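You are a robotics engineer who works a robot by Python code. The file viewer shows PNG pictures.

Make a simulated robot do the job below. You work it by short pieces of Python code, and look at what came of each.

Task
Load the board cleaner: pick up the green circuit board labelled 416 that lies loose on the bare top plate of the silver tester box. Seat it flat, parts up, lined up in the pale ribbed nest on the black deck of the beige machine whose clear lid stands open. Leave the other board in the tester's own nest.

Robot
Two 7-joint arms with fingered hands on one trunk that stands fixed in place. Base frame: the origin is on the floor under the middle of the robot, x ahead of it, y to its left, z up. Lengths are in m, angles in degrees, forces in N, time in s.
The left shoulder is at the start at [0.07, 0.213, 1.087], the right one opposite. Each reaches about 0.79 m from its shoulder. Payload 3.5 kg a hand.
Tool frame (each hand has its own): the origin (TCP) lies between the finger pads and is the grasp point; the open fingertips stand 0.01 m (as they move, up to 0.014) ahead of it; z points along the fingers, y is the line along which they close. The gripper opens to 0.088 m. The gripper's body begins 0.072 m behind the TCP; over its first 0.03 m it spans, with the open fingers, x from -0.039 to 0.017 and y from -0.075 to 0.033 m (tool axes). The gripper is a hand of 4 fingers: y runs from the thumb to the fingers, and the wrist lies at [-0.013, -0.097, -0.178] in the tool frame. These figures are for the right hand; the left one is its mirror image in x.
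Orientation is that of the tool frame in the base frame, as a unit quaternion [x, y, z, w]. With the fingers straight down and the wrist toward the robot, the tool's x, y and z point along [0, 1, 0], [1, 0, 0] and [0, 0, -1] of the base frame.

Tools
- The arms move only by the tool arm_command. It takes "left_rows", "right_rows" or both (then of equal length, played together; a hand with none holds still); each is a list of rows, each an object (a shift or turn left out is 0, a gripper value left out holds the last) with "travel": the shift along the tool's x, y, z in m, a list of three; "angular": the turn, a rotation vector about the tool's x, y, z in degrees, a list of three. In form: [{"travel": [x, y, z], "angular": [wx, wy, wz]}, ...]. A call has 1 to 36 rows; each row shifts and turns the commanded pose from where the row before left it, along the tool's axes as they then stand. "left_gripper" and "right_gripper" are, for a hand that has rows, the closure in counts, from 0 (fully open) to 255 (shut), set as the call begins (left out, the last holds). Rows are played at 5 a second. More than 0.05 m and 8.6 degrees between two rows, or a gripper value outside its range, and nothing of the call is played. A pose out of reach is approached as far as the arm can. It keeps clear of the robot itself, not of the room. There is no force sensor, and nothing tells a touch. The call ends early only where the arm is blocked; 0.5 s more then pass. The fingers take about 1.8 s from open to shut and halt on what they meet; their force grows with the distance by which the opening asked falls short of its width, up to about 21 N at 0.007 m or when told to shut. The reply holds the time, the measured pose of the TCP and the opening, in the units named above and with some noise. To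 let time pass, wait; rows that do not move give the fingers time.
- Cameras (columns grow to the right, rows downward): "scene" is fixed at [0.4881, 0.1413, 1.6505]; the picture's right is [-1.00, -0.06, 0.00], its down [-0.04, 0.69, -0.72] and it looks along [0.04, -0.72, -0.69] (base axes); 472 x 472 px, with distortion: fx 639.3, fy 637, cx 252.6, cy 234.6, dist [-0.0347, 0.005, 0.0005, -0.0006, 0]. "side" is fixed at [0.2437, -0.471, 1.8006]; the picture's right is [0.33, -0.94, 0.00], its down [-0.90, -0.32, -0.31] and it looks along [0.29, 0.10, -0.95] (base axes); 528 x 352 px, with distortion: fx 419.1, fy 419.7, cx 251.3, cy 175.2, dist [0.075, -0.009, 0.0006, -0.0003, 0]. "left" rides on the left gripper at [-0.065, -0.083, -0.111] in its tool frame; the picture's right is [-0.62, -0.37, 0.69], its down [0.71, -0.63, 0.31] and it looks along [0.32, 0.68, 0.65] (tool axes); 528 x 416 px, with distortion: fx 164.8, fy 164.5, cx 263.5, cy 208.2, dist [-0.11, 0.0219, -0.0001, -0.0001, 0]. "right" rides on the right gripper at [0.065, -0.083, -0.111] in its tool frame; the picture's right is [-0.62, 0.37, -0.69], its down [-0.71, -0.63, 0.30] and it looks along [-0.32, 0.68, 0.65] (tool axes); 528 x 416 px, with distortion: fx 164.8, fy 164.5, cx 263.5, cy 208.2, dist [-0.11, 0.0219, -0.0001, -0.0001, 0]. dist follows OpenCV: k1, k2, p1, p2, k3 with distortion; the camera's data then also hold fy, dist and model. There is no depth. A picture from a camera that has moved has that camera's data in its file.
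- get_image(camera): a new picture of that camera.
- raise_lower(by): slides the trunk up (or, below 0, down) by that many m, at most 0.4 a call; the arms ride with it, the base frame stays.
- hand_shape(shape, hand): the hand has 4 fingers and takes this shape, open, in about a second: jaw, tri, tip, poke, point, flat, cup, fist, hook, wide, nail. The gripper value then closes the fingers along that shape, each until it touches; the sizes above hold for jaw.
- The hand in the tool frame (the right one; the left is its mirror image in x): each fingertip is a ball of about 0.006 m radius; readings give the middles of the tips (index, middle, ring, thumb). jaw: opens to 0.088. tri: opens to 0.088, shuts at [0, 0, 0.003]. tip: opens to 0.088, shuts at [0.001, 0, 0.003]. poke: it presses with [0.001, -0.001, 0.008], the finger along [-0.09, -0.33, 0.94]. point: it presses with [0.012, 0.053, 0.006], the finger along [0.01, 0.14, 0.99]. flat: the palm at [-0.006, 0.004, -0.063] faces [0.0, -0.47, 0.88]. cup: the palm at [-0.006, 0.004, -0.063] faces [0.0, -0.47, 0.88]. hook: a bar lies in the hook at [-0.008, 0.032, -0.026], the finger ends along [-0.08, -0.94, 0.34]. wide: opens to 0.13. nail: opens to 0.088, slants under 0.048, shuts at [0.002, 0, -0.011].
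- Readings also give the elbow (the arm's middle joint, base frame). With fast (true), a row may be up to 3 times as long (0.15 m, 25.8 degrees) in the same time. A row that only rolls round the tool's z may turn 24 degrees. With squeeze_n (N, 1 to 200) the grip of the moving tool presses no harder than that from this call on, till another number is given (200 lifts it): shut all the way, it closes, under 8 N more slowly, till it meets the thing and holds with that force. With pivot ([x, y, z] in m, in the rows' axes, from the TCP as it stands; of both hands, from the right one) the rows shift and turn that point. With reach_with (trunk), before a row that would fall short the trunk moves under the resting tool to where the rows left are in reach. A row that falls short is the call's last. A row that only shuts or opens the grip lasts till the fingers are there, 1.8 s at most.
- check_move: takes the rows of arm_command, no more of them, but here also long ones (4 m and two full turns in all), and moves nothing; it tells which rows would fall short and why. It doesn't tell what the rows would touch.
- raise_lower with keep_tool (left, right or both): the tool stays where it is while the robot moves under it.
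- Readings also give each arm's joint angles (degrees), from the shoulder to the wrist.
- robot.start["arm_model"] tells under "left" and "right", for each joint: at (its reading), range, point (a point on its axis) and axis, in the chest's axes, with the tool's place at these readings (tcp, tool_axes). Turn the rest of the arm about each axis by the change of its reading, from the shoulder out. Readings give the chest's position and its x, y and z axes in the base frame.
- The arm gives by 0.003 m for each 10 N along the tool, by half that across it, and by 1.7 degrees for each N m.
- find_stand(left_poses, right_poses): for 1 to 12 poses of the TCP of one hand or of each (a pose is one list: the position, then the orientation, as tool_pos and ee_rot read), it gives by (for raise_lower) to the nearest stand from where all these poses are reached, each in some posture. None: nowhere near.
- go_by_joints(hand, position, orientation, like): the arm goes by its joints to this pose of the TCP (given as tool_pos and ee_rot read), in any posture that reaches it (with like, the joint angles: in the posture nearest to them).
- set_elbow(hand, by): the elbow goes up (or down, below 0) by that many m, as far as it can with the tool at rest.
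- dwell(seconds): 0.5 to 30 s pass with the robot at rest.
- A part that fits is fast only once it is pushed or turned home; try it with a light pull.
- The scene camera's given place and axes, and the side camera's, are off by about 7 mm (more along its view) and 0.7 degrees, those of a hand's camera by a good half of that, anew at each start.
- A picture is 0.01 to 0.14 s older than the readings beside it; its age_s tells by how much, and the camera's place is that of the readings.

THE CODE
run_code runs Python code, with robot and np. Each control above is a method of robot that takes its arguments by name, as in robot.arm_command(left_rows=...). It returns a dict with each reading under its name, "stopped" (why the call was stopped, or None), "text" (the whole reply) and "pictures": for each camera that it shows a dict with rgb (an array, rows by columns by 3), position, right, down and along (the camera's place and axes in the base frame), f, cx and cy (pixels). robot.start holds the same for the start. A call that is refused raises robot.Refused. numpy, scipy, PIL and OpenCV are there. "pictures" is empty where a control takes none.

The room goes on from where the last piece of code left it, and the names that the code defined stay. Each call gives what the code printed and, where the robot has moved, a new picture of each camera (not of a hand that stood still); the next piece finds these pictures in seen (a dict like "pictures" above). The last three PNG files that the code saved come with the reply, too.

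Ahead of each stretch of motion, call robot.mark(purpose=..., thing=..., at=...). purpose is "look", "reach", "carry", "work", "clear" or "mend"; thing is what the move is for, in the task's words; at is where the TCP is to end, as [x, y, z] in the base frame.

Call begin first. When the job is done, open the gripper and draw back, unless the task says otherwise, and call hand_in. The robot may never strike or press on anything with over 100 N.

Request:
begin()

```text
The code runs in /workdir/runs/start0.
clock: 0.0
left_tool_pos: [0.5628, -0.0143, 1.1275]
left_ee_rot: [0.707, 0.707, 0.0, -0.002]
left_width: 0.0878
left_shape: jaw
left_fingertips: [[-0.0044, 0.0492, 0.0024], [0.0088, 0.0494, 0.002], [0.0224, 0.0509, 0.0003], [-0.0002, -0.0505, 0.0007]]
left_joint angles: [151.3, -9.1, 42.5, 72.1, 45.5, -37.3, -3.9]
left_elbow: [0.2271, 0.1456, 1.3301]
right_tool_pos: [0.3696, -0.4243, 1.1289]
right_ee_rot: [0.707, 0.707, 0.0, -0.001]
right_width: 0.0875
right_shape: jaw
right_fingertips: [[0.0047, 0.0487, 0.0021], [-0.0097, 0.0502, 0.0026], [-0.0232, 0.0501, -0.0006], [0.0001, -0.0498, 0.0014]]
right_joint angles: [165.5, -5.7, -74.2, 109.7, -65.3, -32.0, -15.7]
right_elbow: [0.1526, -0.212, 1.3724]
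trunk travel left (down, up): [-0.65, 0.19]
chest position: [0.0027, -0.0015, 1.0898]
chest axes: [[1.0, 0.0, -0.0024], [0.0, 1.0, 0.0013], [0.0024, -0.0013, 1.0]]
at 0 s; pictures: scene, right, left, side
```

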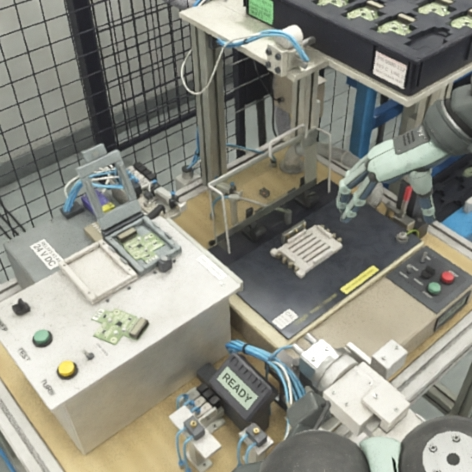

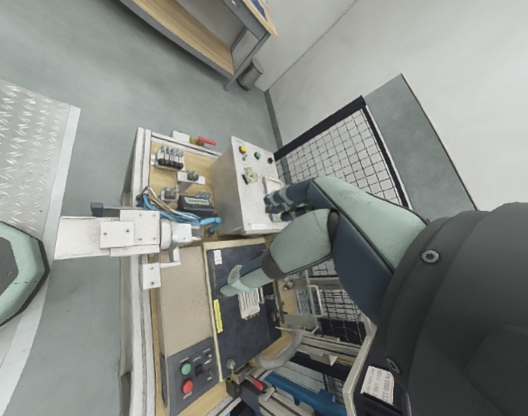

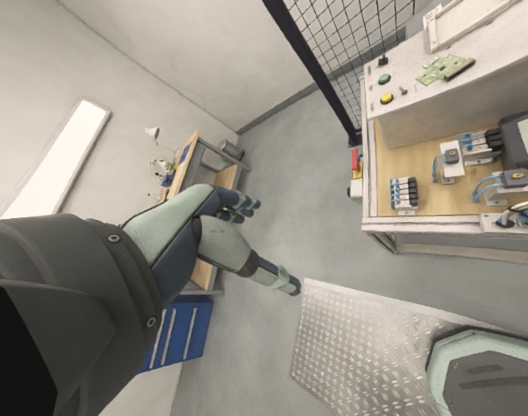

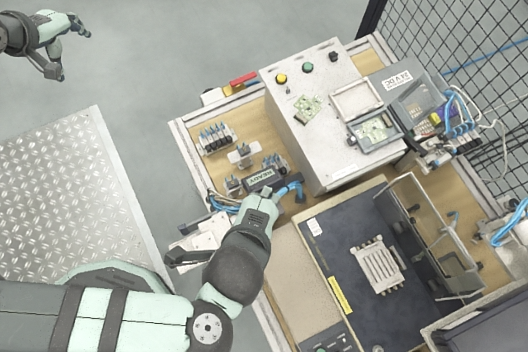

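```python
import cv2, json
from PIL import Image
print(robot.start.keys())
P=robot.start['pictures']
for k,v in P.items():
    print(k,{a:(b if a!='rgb' else b.shape) for a,b in v.items()})
print(robot.start['arm_model'])
def crop(p,box,s,fn):
    im=Image.fromarray(p['rgb']).crop(box); im=im.resize((im.width*s,im.height*s),Image.BICUBIC); im.save(fn); return im
crop(P['scene'],(40,220,200,380),6,'a.png')
crop(P['scene'],(240,180,400,340),6,'b.png')
crop(P['side'],(250,40,430,180),6,'c.png')
```

```text
dict_keys(['stopped', 'text', 'clock', 'left_tool_pos', 'left_ee_rot', 'left_width', 'left_shape', 'left_fingertips', 'left_joint angles', 'left_elbow', 'right_tool_pos', 'right_ee_rot', 'right_width', 'right_shape', 'right_fingertips', 'right_joint angles', 'right_elbow', 'trunk travel left (down, up)', 'chest position', 'chest axes', 'pictures', 'arm_model'])
scene {'position': array([0.4881, 0.1413, 1.6505]), 'right': array([-0.9981, -0.0611,  0.    ]), 'down': array([-0.0423,  0.6903, -0.7223]), 'along': array([ 0.0441, -0.7209, -0.6916]), 'f': 639.3, 'cx': 252.6, 'cy': 234.6, 'fy': 637.0, 'dist': array([-0.0347,  0.005 ,  0.0005, -0.0006,  0.    ]), 'model': 'radial', 'age_s': 0.084, 'rgb': (472, 472, 3)}
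right {'position': array([ 0.2863, -0.3608,  1.2406]), 'right': array([ 0.3701, -0.6198,  0.692 ]), 'down': array([-0.6307, -0.7146, -0.3026]), 'along': array([ 0.6821, -0.3244, -0.6554]), 'f': 164.8, 'cx': 263.5, 'cy': 208.2, 'fy': 164.5, 'dist': array([-1.10e-01,  2.19e-02, -1.00e-04, -1.00e-04,  0.00e+00]), 'model': 'radial', 'age_s': 0.075, 'rgb': (416, 528, 3)}
left {'position': array([ 0.4786, -0.0774,  1.2372]), 'right': array([-0.3684, -0.6188, -0.6938]), 'down': array([-0.6302,  0.7149, -0.3029]), 'along': array([ 0.6834,  0.3257, -0.6533]), 'f': 164.8, 'cx': 263.5, 'cy': 208.2, 'fy': 164.5, 'dist': array([-1.10e-01,  2.19e-02, -1.00e-04, -1.00e-04,  0.00e+00]), 'model': 'radial', 'age_s': 0.1, 'rgb': (416, 528, 3)}
side {'position': array([ 0.2437, -0.471 ,  1.8006]), 'right': array([ 0.3316, -0.9434,  0.    ]), 'down': array([-0.8964, -0.3151, -0.3119]), 'along': array([ 0.2942,  0.1034, -0.9501]), 'f': 419.1, 'cx': 251.3, 'cy': 175.2, 'fy': 419.7, 'dist': array([ 0.075 , -0.009 ,  0.0006, -0.0003,  0.    ]), 'model': 'radial', 'age_s': 0.075, 'rgb': (352, 528, 3)}
{'left': {'at': [151.35, -9.06, 42.47, 72.14, 45.53, -37.29, -3.92], 'range': [[-66.0, 170.0], [-23.0, 147.0], [-147.0, 147.0], [2.0, 144.0], [-84.0, 84.0], [-115.0, 115.0], [-172.0, 172.0]], 'point': [[0.0674, 0.1468, -0.0039], [0.0674, 0.2143, -0.0039], [0.1091, 0.2004, 0.0729], [0.2237, 0.1488, 0.2393], [0.3894, -0.001, 0.2323], [0.4591, 0.002, 0.2129], [0.4923, 0.0019, 0.1691]], 'axis': [[0.0, -1.0, 0.0013], [-0.8787, 0.0006, 0.4774], [-0.4714, 0.1564, -0.8679], [0.6488, 0.7281, -0.2212], [0.2655, 0.0558, 0.9625], [0.0543, -0.9976, 0.0428], [-0.6049, 0.0012, 0.7963]], 'slides': [False, False, False, False, False, False, False], 'tcp': [0.5566, -0.0109, 0.0355], 'tool_axes': [[0.0002, 1.0, -0.0014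], [1.0, -0.0002, 0.0039], [0.0039, -0.0014, -1.0]]}, 'right': {'at': [165.5, -5.71, -74.18, 109.7, -65.32, -32.04, -15.71], 'range': [[-66.0, 170.0], [-23.0, 147.0], [-147.0, 147.0], [2.0, 144.0], [-84.0, 84.0], [-115.0, 115.0], [-172.0, 172.0]], 'point': [[0.0674, -0.144, -0.0035], [0.0674, -0.2115, -0.0034], [0.0892, -0.2026, 0.0819], [0.1485, -0.2095, 0.2818], [0.1997, -0.4233, 0.2417], [0.2661, -0.4338, 0.2153], [0.2994, -0.4338, 0.1714]], 'axis': [[0.0, -1.0, 0.0013], [0.9687, -0.0003, -0.248], [0.2468, 0.1006, 0.9638], [0.9253, 0.271, -0.2653], [-0.3294, 0.2279, -0.9163], [-0.2157, -0.9629, -0.162], [0.6045, -0.0014, -0.7966]], 'slides': [False, False, False, False, False, False, False], 'tcp': [0.3636, -0.4215, 0.0377], 'tool_axes': [[0.0, 1.0, -0.0018], [1.0, 0.0, 0.0033], [0.0033, -0.0018, -1.0]]}}
at 0 s; pictures: a.png, b.png, c.png
```

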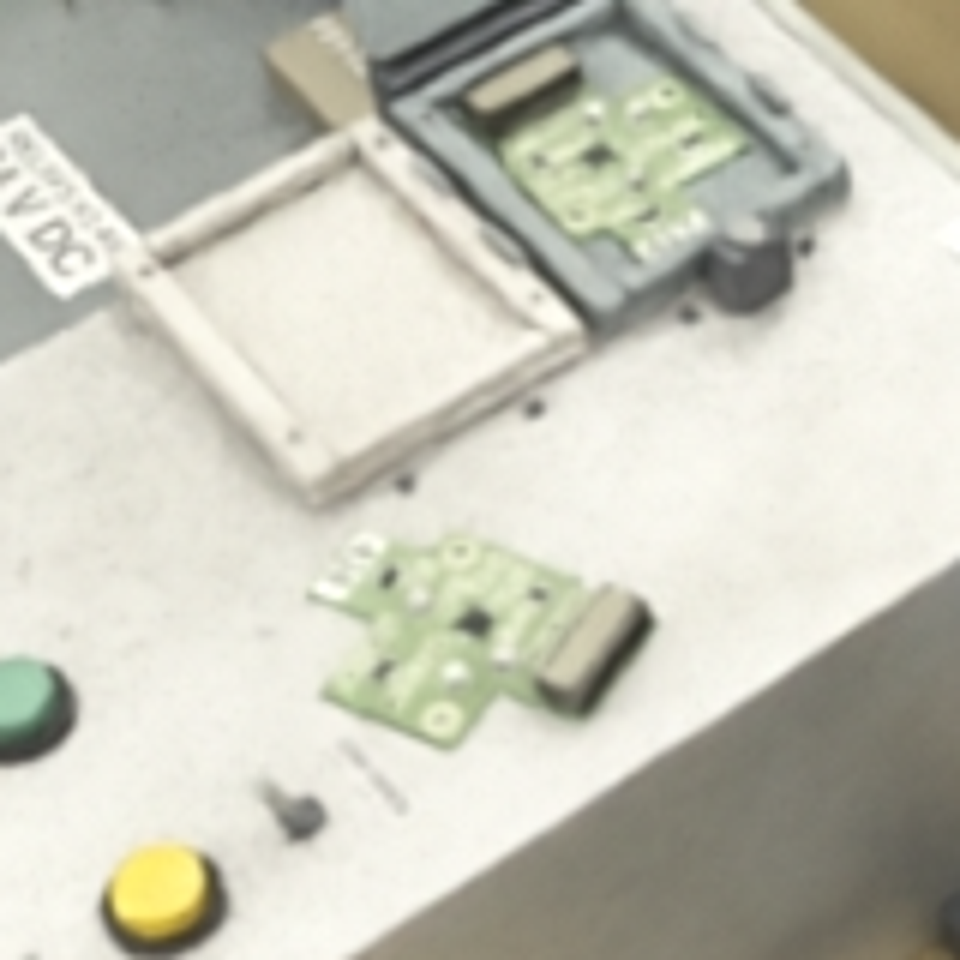

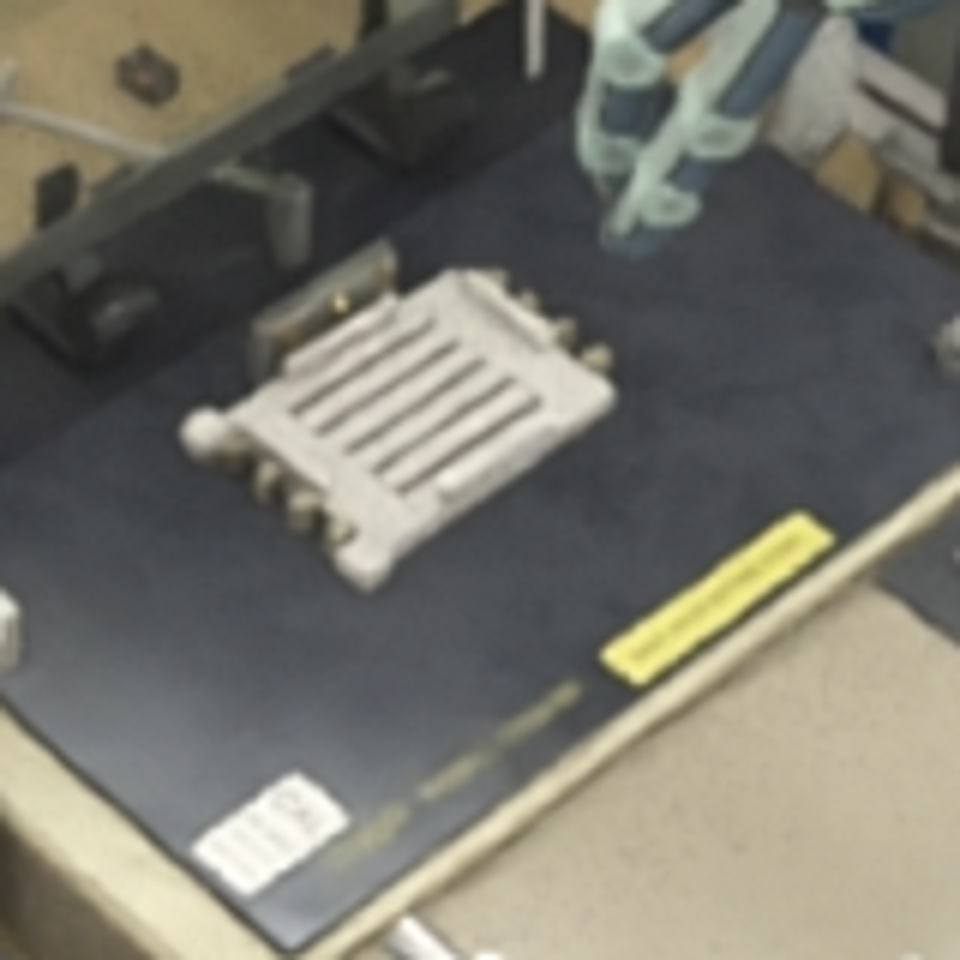

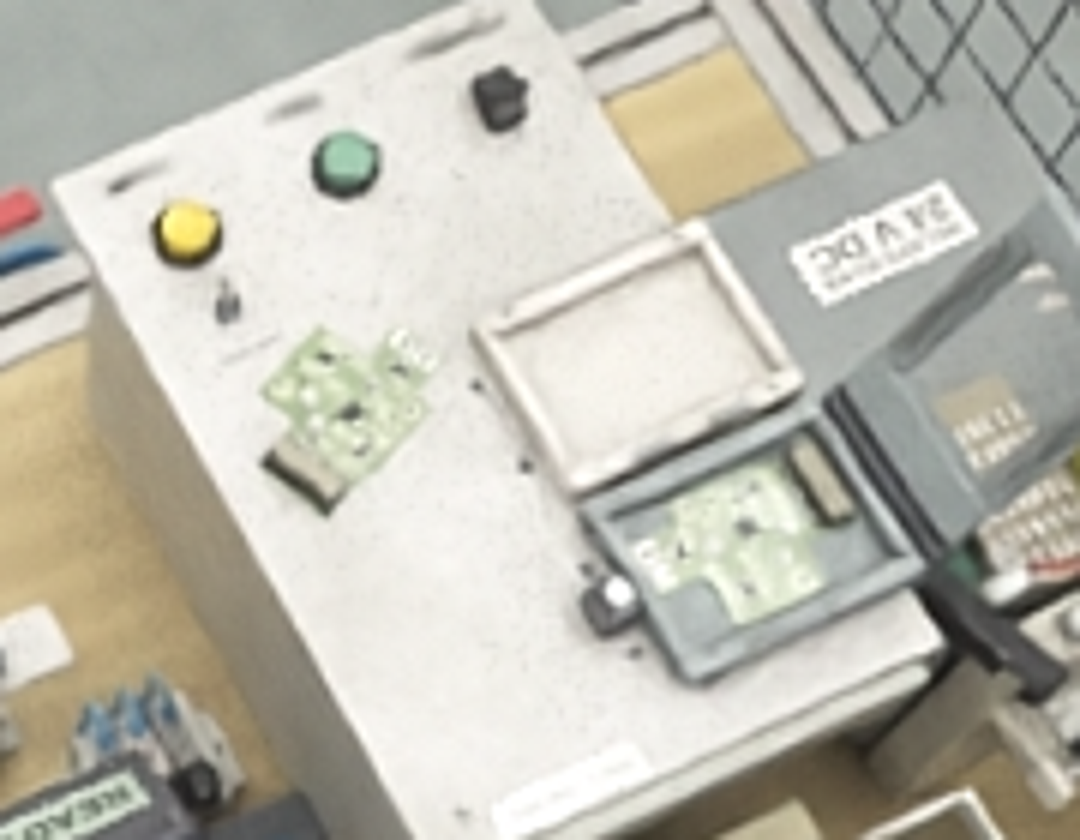

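```python
def grab(cam,n=8):
    ims=[]
    for i in range(n):
        r=robot.get_image(camera=cam); p=r['pictures'][cam]; ims.append(p['rgb'].astype(np.float32))
    q=dict(p); q['rgb']=np.clip(np.mean(ims,0)+.5,0,255).astype(np.uint8); q['ims']=ims
    return q
S0={c:grab(c,10) for c in ['scene','side','left','right']}
print(np.abs(S0['scene']['ims'][0]-S0['scene']['ims'][1]).mean())
def cropg(p,box,s,fn,grid=10):
    from PIL import ImageDraw
    im=Image.fromarray(p['rgb']).crop(box); im=im.resize((im.width*s,im.height*s),Image.LANCZOS)
    d=ImageDraw.Draw(im)
    if grid:
      for x in range((box[0]//grid+1)*grid,box[2],grid):
        X=(x-box[0]+.5)*s; d.line([X,0,X,8],fill='red'); d.text((X+2,8),str(x),fill='red')
      for y in range((box[1]//grid+1)*grid,box[3],grid):
        Y=(y-box[1]+.5)*s; d.line([0,Y,8,Y],fill='red'); d.text((10,Y-4),str(y),fill='red')
    if fn: im.save(fn)
    return im
cropg(S0['scene'],(80,290,160,360),12,'a.png')
cropg(S0['side'],(280,80,340,140),16,'b.png')
cropg(S0['side'],(335,220,425,310),11,'c.png')
```

```text
1.8057506
at 0 s; pictures: a.png, b.png, c.png
```

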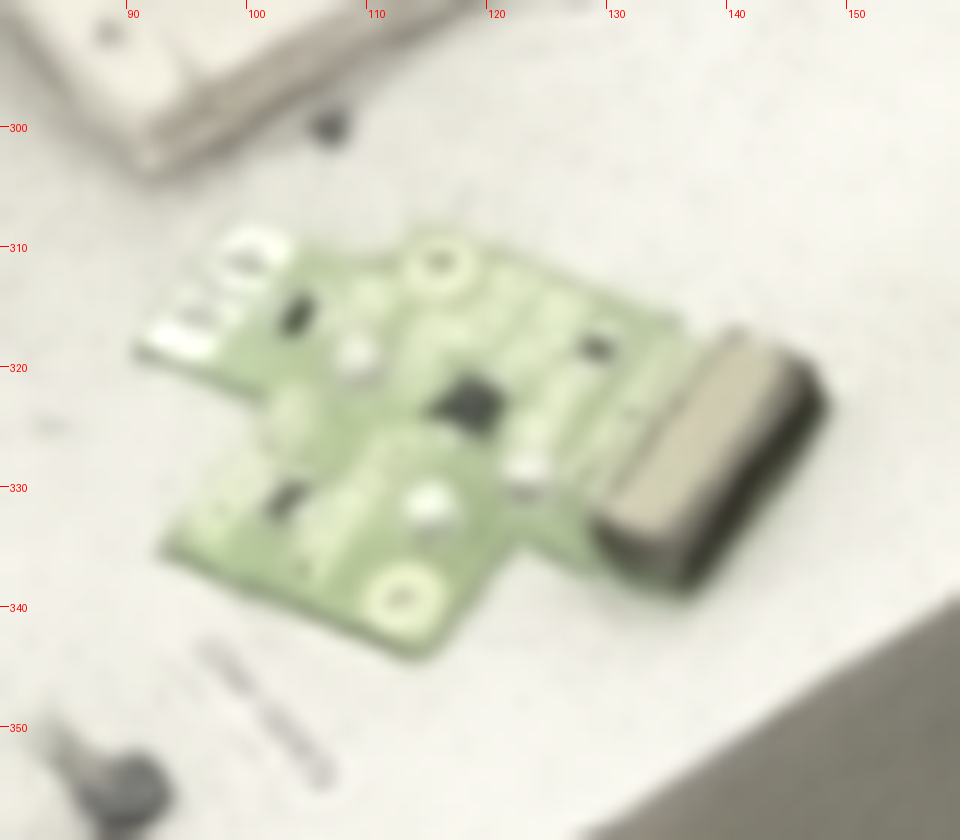

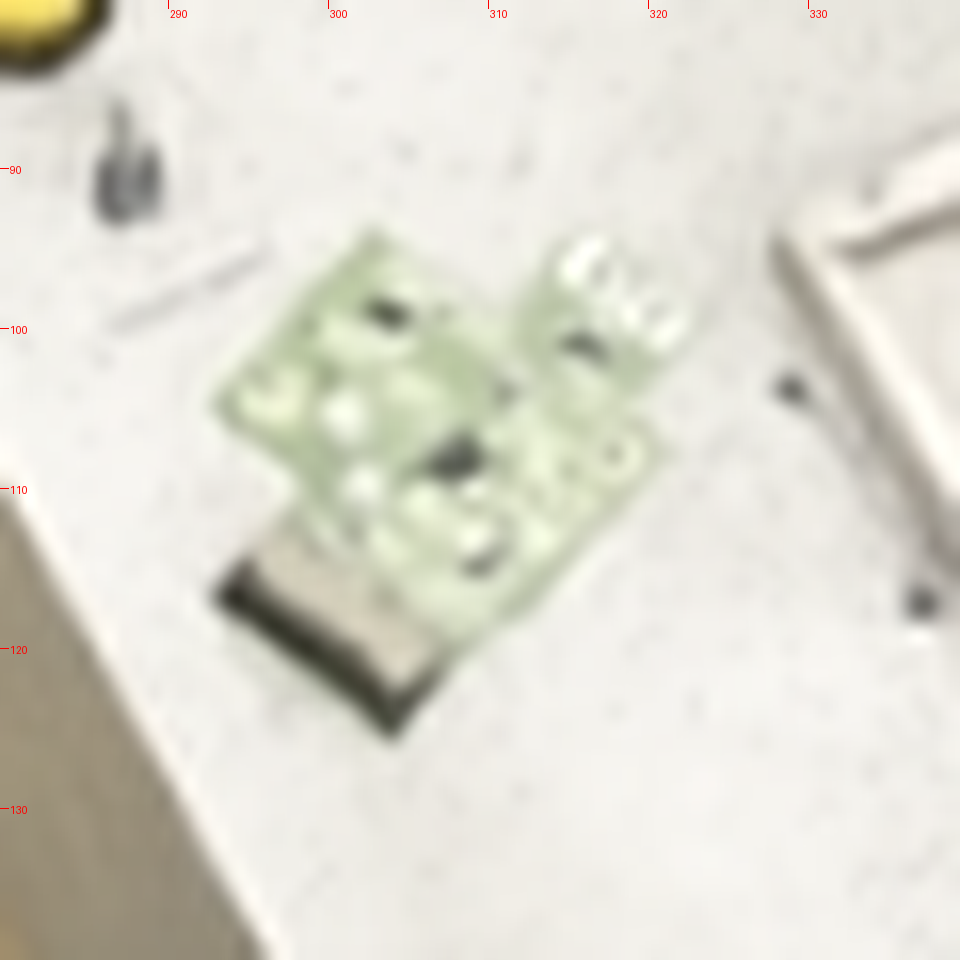

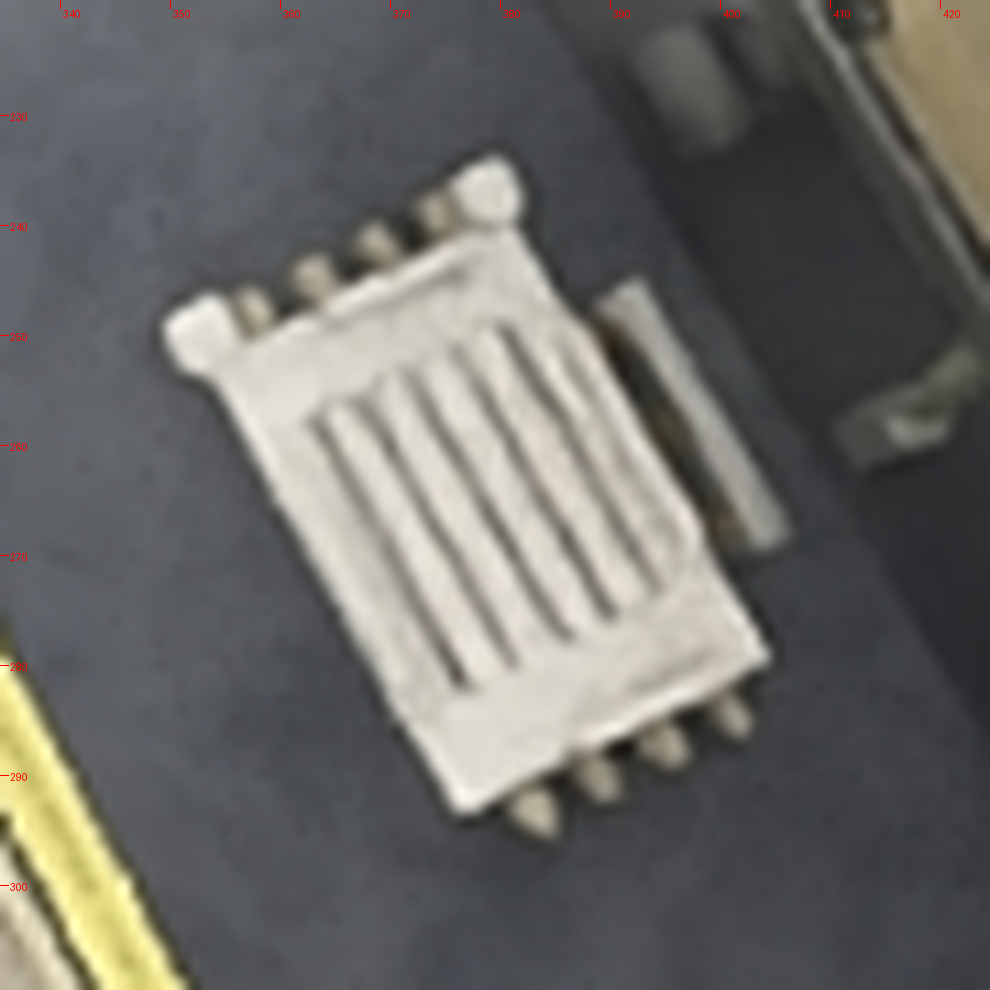

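```python
cropg(S0['scene'],(262,212,352,287),11,'a.png')
cropg(S0['left'],(400,30,500,110),10,'b.png')
cropg(S0['right'],(200,130,310,340),5,'c.png')
```

```text
at 0 s; pictures: a.png, b.png, c.png
```

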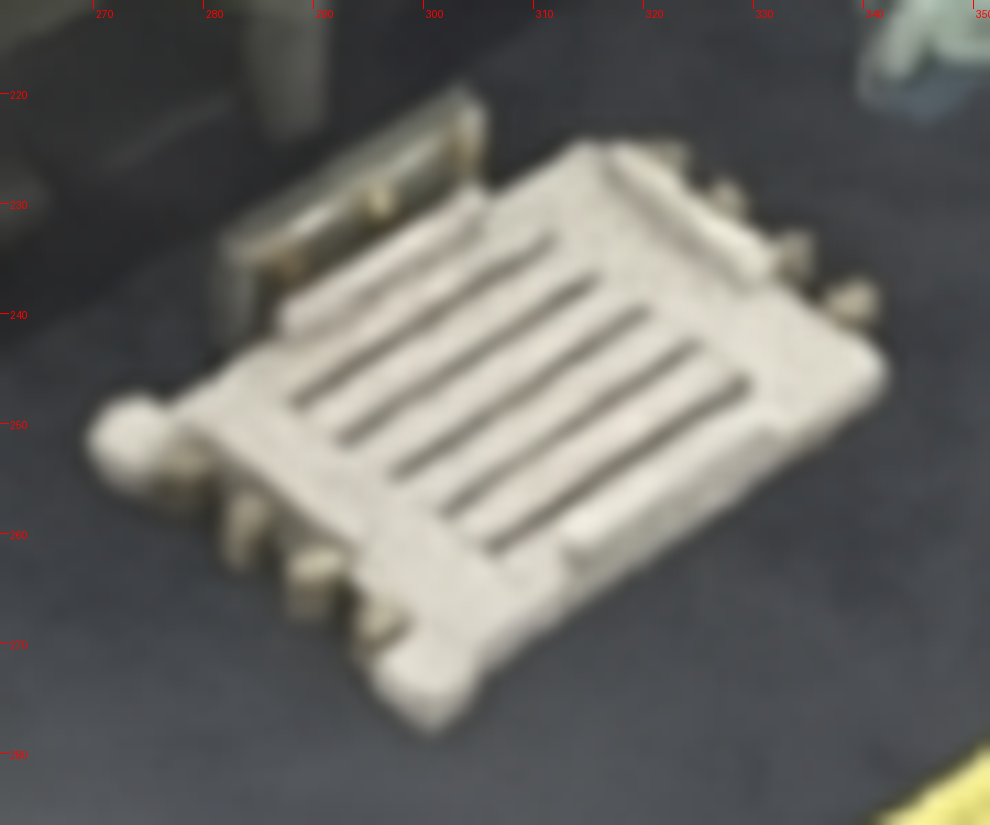

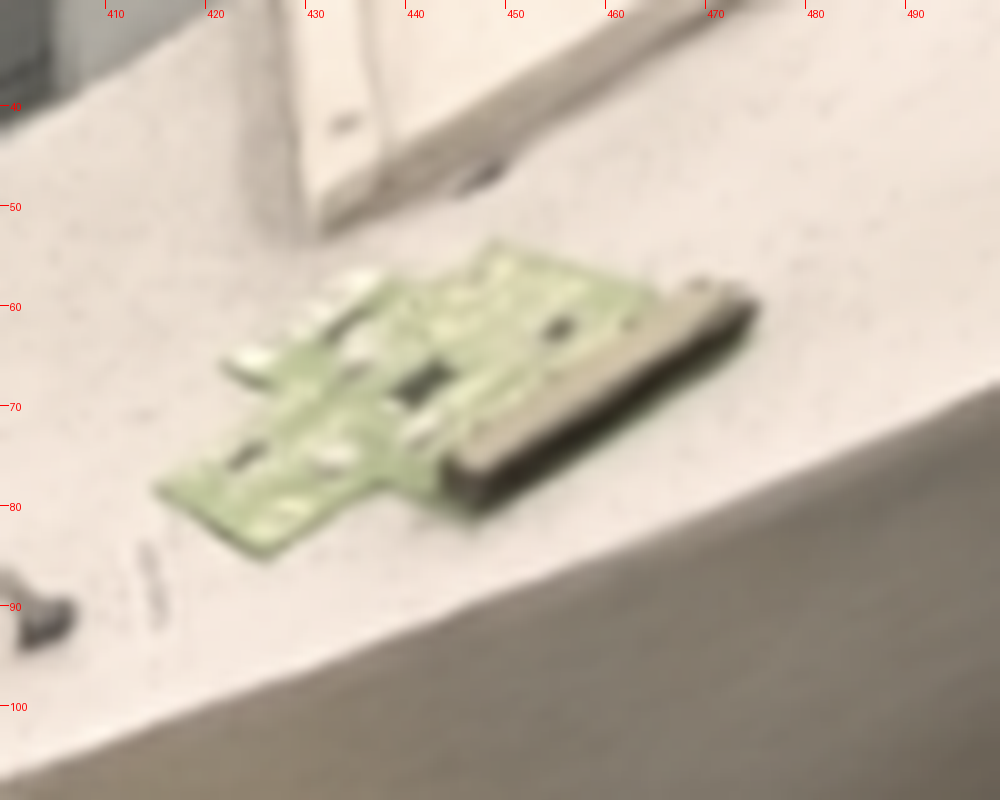

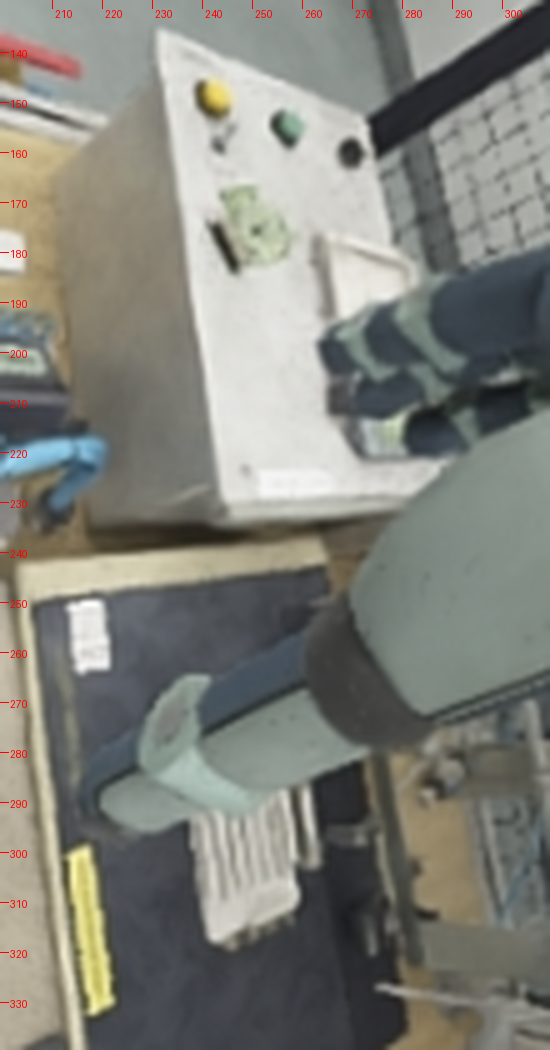

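```python
from scipy.spatial.transform import Rotation as Rot
from scipy.optimize import least_squares
np.set_printoptions(precision=4,suppress=True,linewidth=160)
def camR(p):
    M=np.array([p['right'],p['down'],p['along']],float); u,s,vt=np.linalg.svd(M); return u@vt
def K(p): return np.array([[p['f'],0,p['cx']],[0,p['fy'],p['cy']],[0,0,1.]])
def proj(p,X):
    X=np.atleast_2d(np.array(X,float)); Y=(X-p['position'])@camR(p).T
    x=Y[:,0]/Y[:,2]; y=Y[:,1]/Y[:,2]; k1,k2,p1,p2,k3=p['dist']; r2=x*x+y*y; c=1+k1*r2+k2*r2*r2+k3*r2**3
    xd=x*c+2*p1*x*y+p2*(r2+2*x*x); yd=y*c+p1*(r2+2*y*y)+2*p2*x*y
    return np.c_[p['f']*xd+p['cx'],p['fy']*yd+p['cy']]
def ray(p,uv):
    n=cv2.undistortPointsIter(np.array([[uv]],float),K(p),np.array(p['dist'],float),None,None,(cv2.TERM_CRITERIA_COUNT|cv2.TERM_CRITERIA_EPS,100,1e-10))[0,0]
    d=camR(p).T@np.array([n[0],n[1],1]); return d/np.linalg.norm(d)
def onz(p,uv,z):
    d=ray(p,uv); return p['position']+d*(z-p['position'][2])/d[2]
def tri(obs):
    A=np.zeros((3,3));b=np.zeros(3)
    for p,uv in obs:
        d=ray(p,uv); M=np.eye(3)-np.outer(d,d); A+=M;b+=M@p['position']
    X=np.linalg.solve(A,b)
    return X,[ (proj(p,X)[0]-uv).round(1) for p,uv in obs]
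F={
'b_corner1':dict(scene=(92.5,335.3),side=(302.8,93.8),left=(414.7,78.3)),
'b_corner2':dict(scene=(114.7,344.5),side=(292.7,104.8),left=(426,85.3)),
'chip':dict(scene=(118.6,323.2),side=(308,108.2),left=(441.7,67.7),right=(250.6,175.8)),
'ic1':dict(scene=(103.4,331.2),side=(303.7,99),left=(424.2,75)),
'ic2':dict(scene=(104.2,315.8),side=(316,101),left=(433.8,62)),
'ic3':dict(scene=(129.1,318.5),side=(309.5,114.7),left=(455.4,62.2)),
'dot':dict(scene=(106.9,300.1),side=(328.9,103.8),left=(447.7,47.2)),
'slot1a':dict(scene=(306,261.6),side=(363,257.5)),
'slot1b':dict(scene=(329.5,246.2),side=(377,282.2)),
'slot5a':dict(scene=(288,248.3),side=(380,249)),
'slot5b':dict(scene=(311.8,233),side=(394.3,273.3)),
}
for k,v in F.items(): print(k,*tri([(S0[c],uv) for c,uv in v.items()]))
Image.fromarray(S0['scene']['rgb']).resize((1416,1416),Image.LANCZOS).save('a.png')
Image.fromarray(S0['side']['rgb']).resize((1584,1056),Image.LANCZOS).save('b.png')
Image.fromarray(S0['right']['rgb']).resize((1584,1248),Image.LANCZOS).save('c.png')
```

```text
b_corner1 [ 0.7705 -0.4201  0.8694] [array([-4.8,  8.6]), array([-0.5,  1.7]), array([ 5. , -7.8])]
b_corner2 [ 0.7334 -0.4054  0.8696] [array([-4.8,  8.6]), array([-0.6,  1.6]), array([ 5.9, -8.2])]
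chip [ 0.7352 -0.4424  0.87  ] [array([-4.6,  9.8]), array([-1.3,  2. ]), array([ 7.2, -8.8]), array([1.6, 0.4])]
ic1 [ 0.7552 -0.4267  0.8722] [array([-5. ,  8.5]), array([-0.6,  2. ]), array([ 5.7, -8.6])]
ic2 [ 0.7612 -0.4571  0.8711] [array([-4.9,  8.3]), array([-0.4,  1.8]), array([ 7. , -9.6])]
ic3 [ 0.721  -0.4531  0.8714] [array([-4.6,  8.9]), array([-0.3,  1.5]), array([ 10.1, -11.8])]
dot [ 0.7648 -0.4897  0.8688] [array([-4.8,  8.5]), array([-0.3,  2. ]), array([  8.9, -12.1])]
slot1a [ 0.4437 -0.673   0.8087] [array([-1.9, -0.9]), array([-1. ,  1.3])]
slot1b [ 0.4003 -0.716   0.8087] [array([-2.1, -1. ]), array([-1.2,  1.5])]
slot5a [ 0.4766 -0.7055  0.8084] [array([-1.5, -0.8]), array([-0.8,  1.1])]
slot5b [ 0.4328 -0.7478  0.8106] [array([-1.8, -0.9]), array([-1. ,  1.4])]
at 0 s; pictures: a.png, b.png, c.png
```

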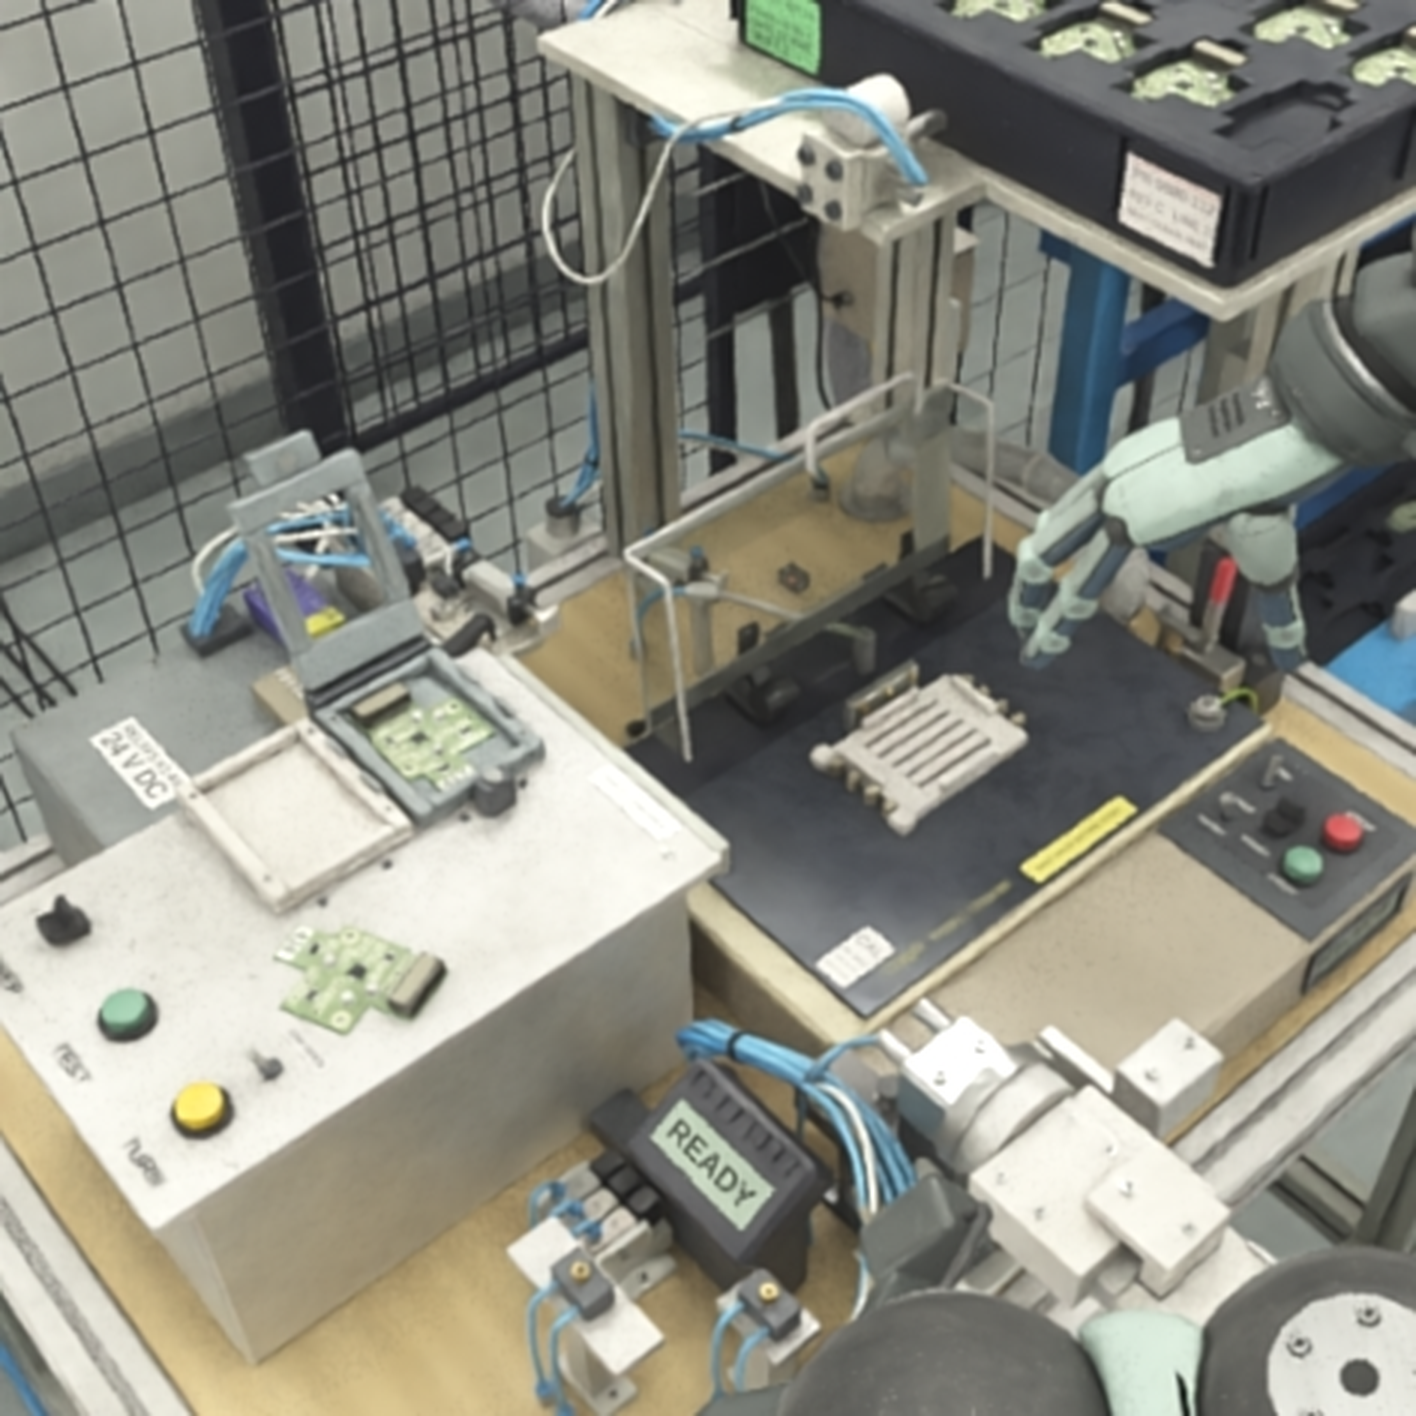

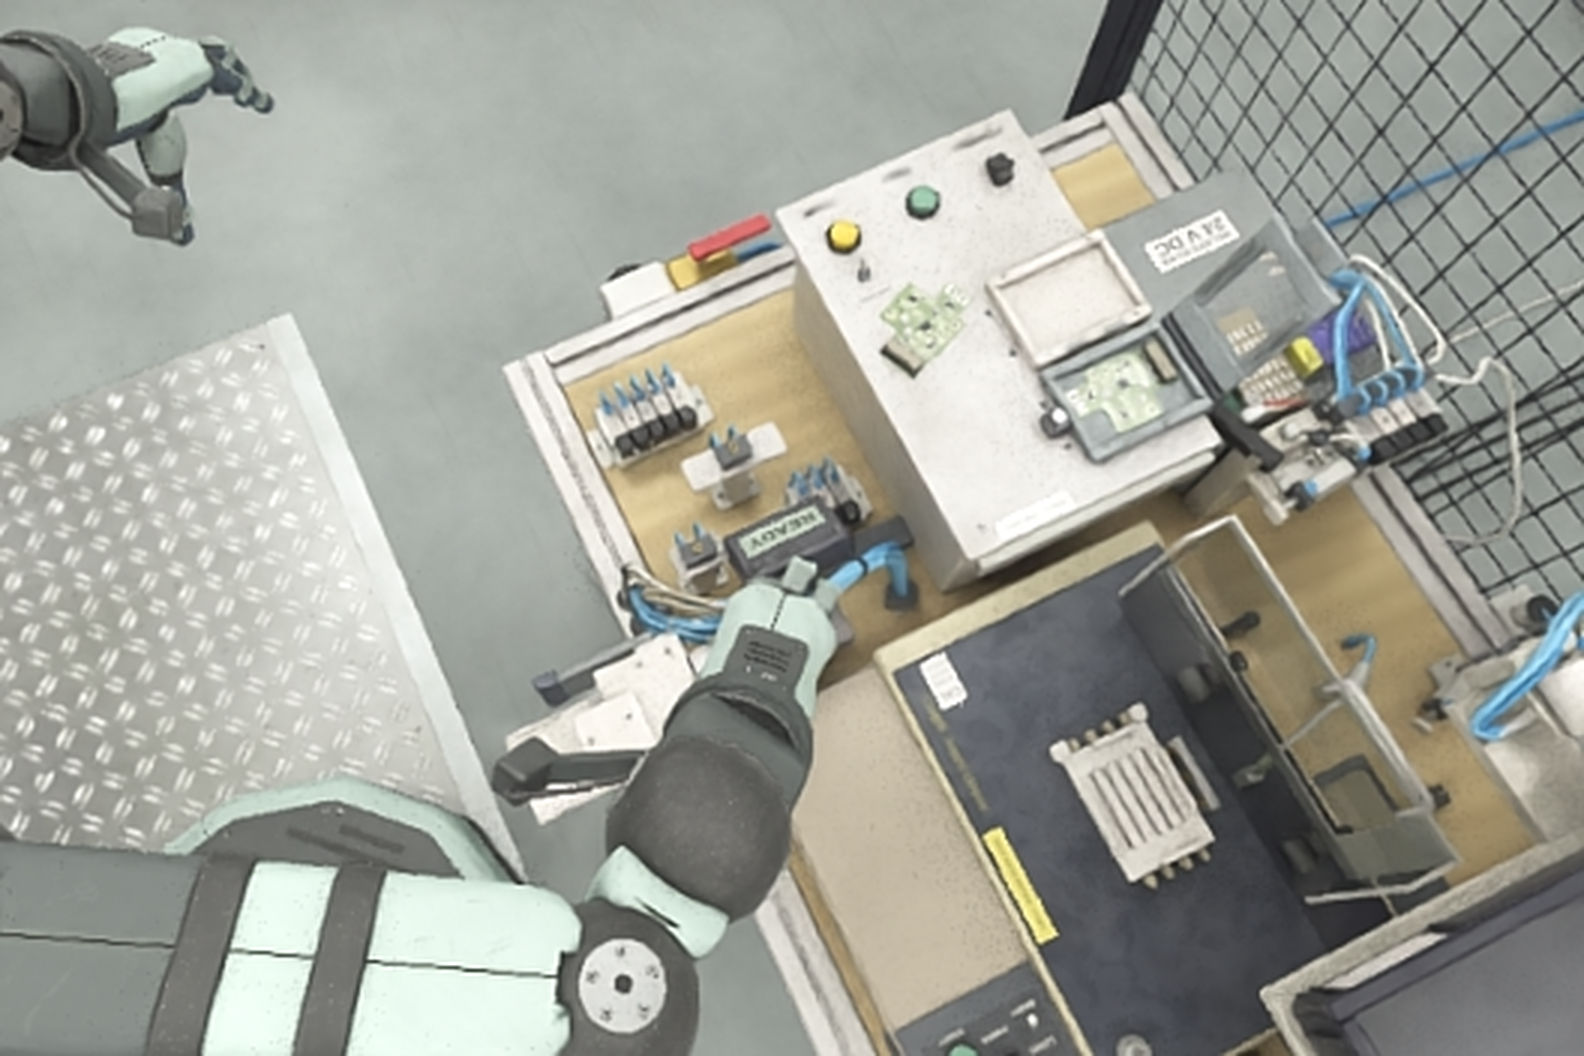

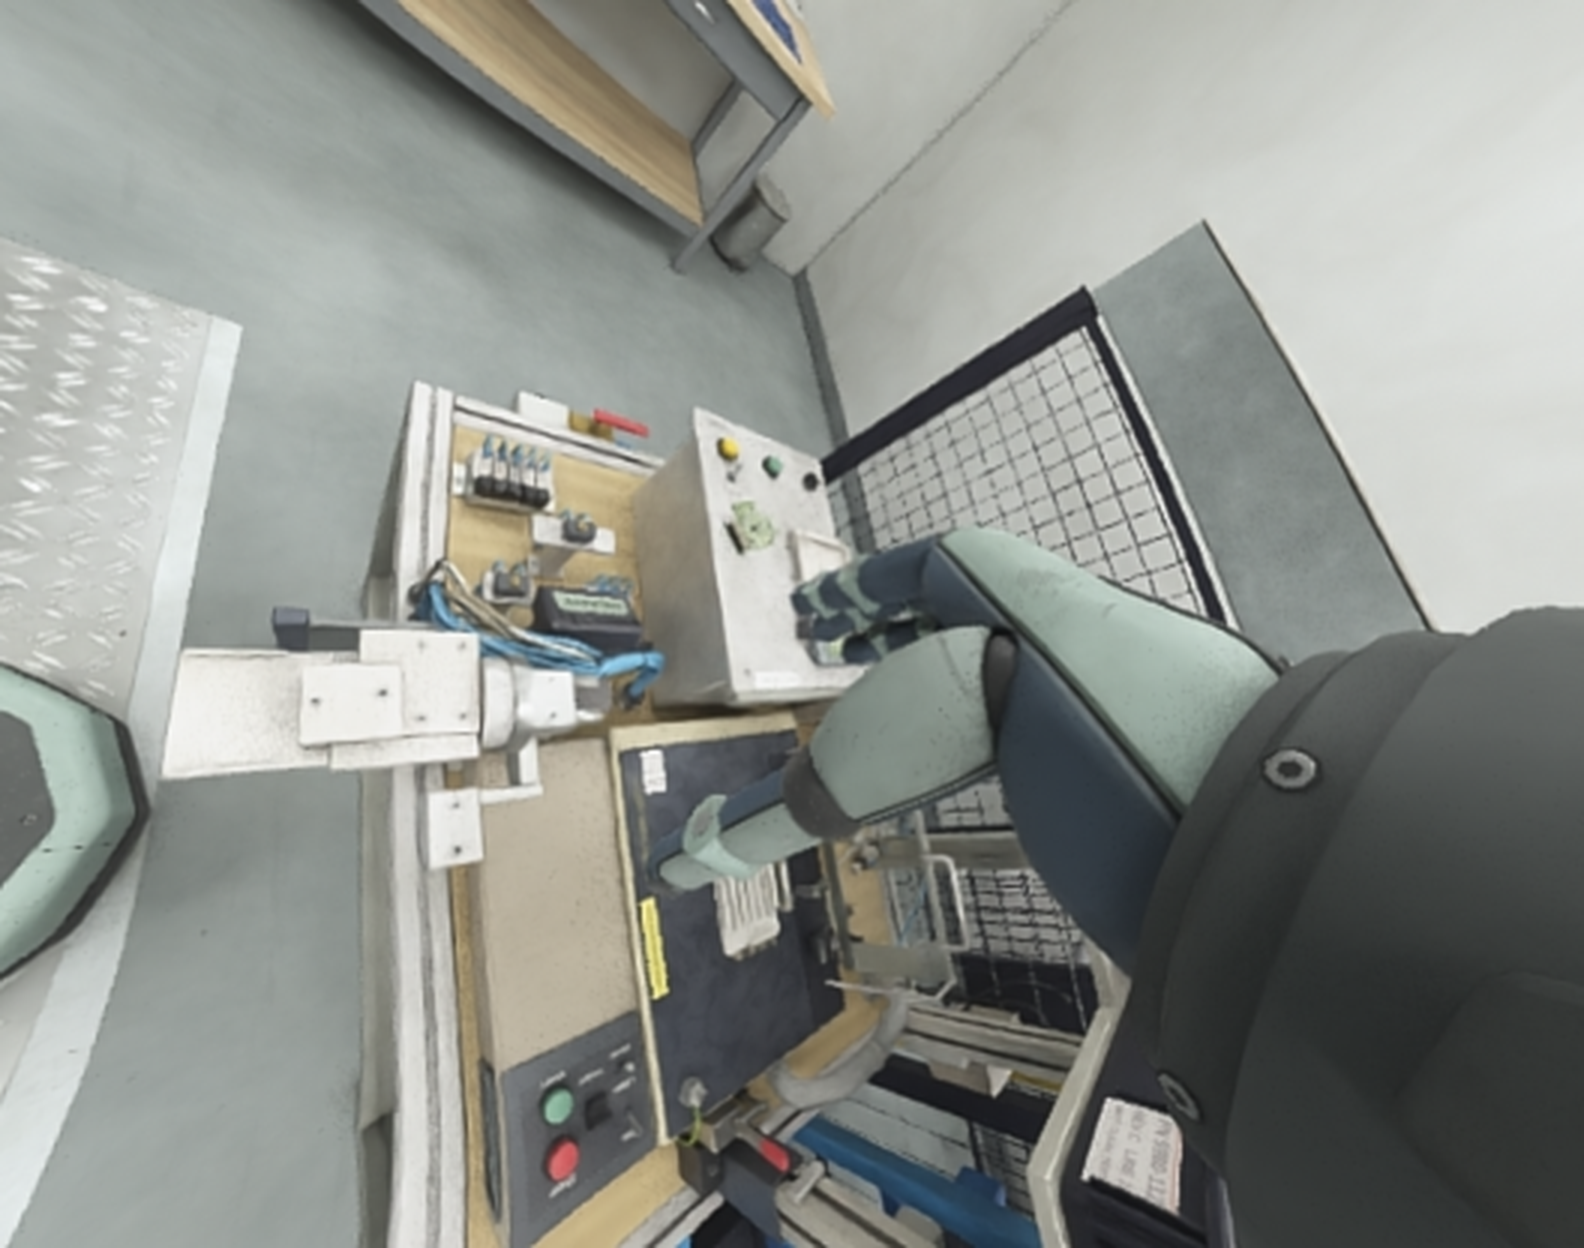

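```python
cropg(S0['left'],(340,0,528,240),6,'a.png')
cropg(S0['right'],(125,115,305,265),7,'b.png')
cropg(S0['right'],(150,240,330,410),7,'c.png')
```

```text
at 0 s; pictures: a.png, b.png, c.png
```

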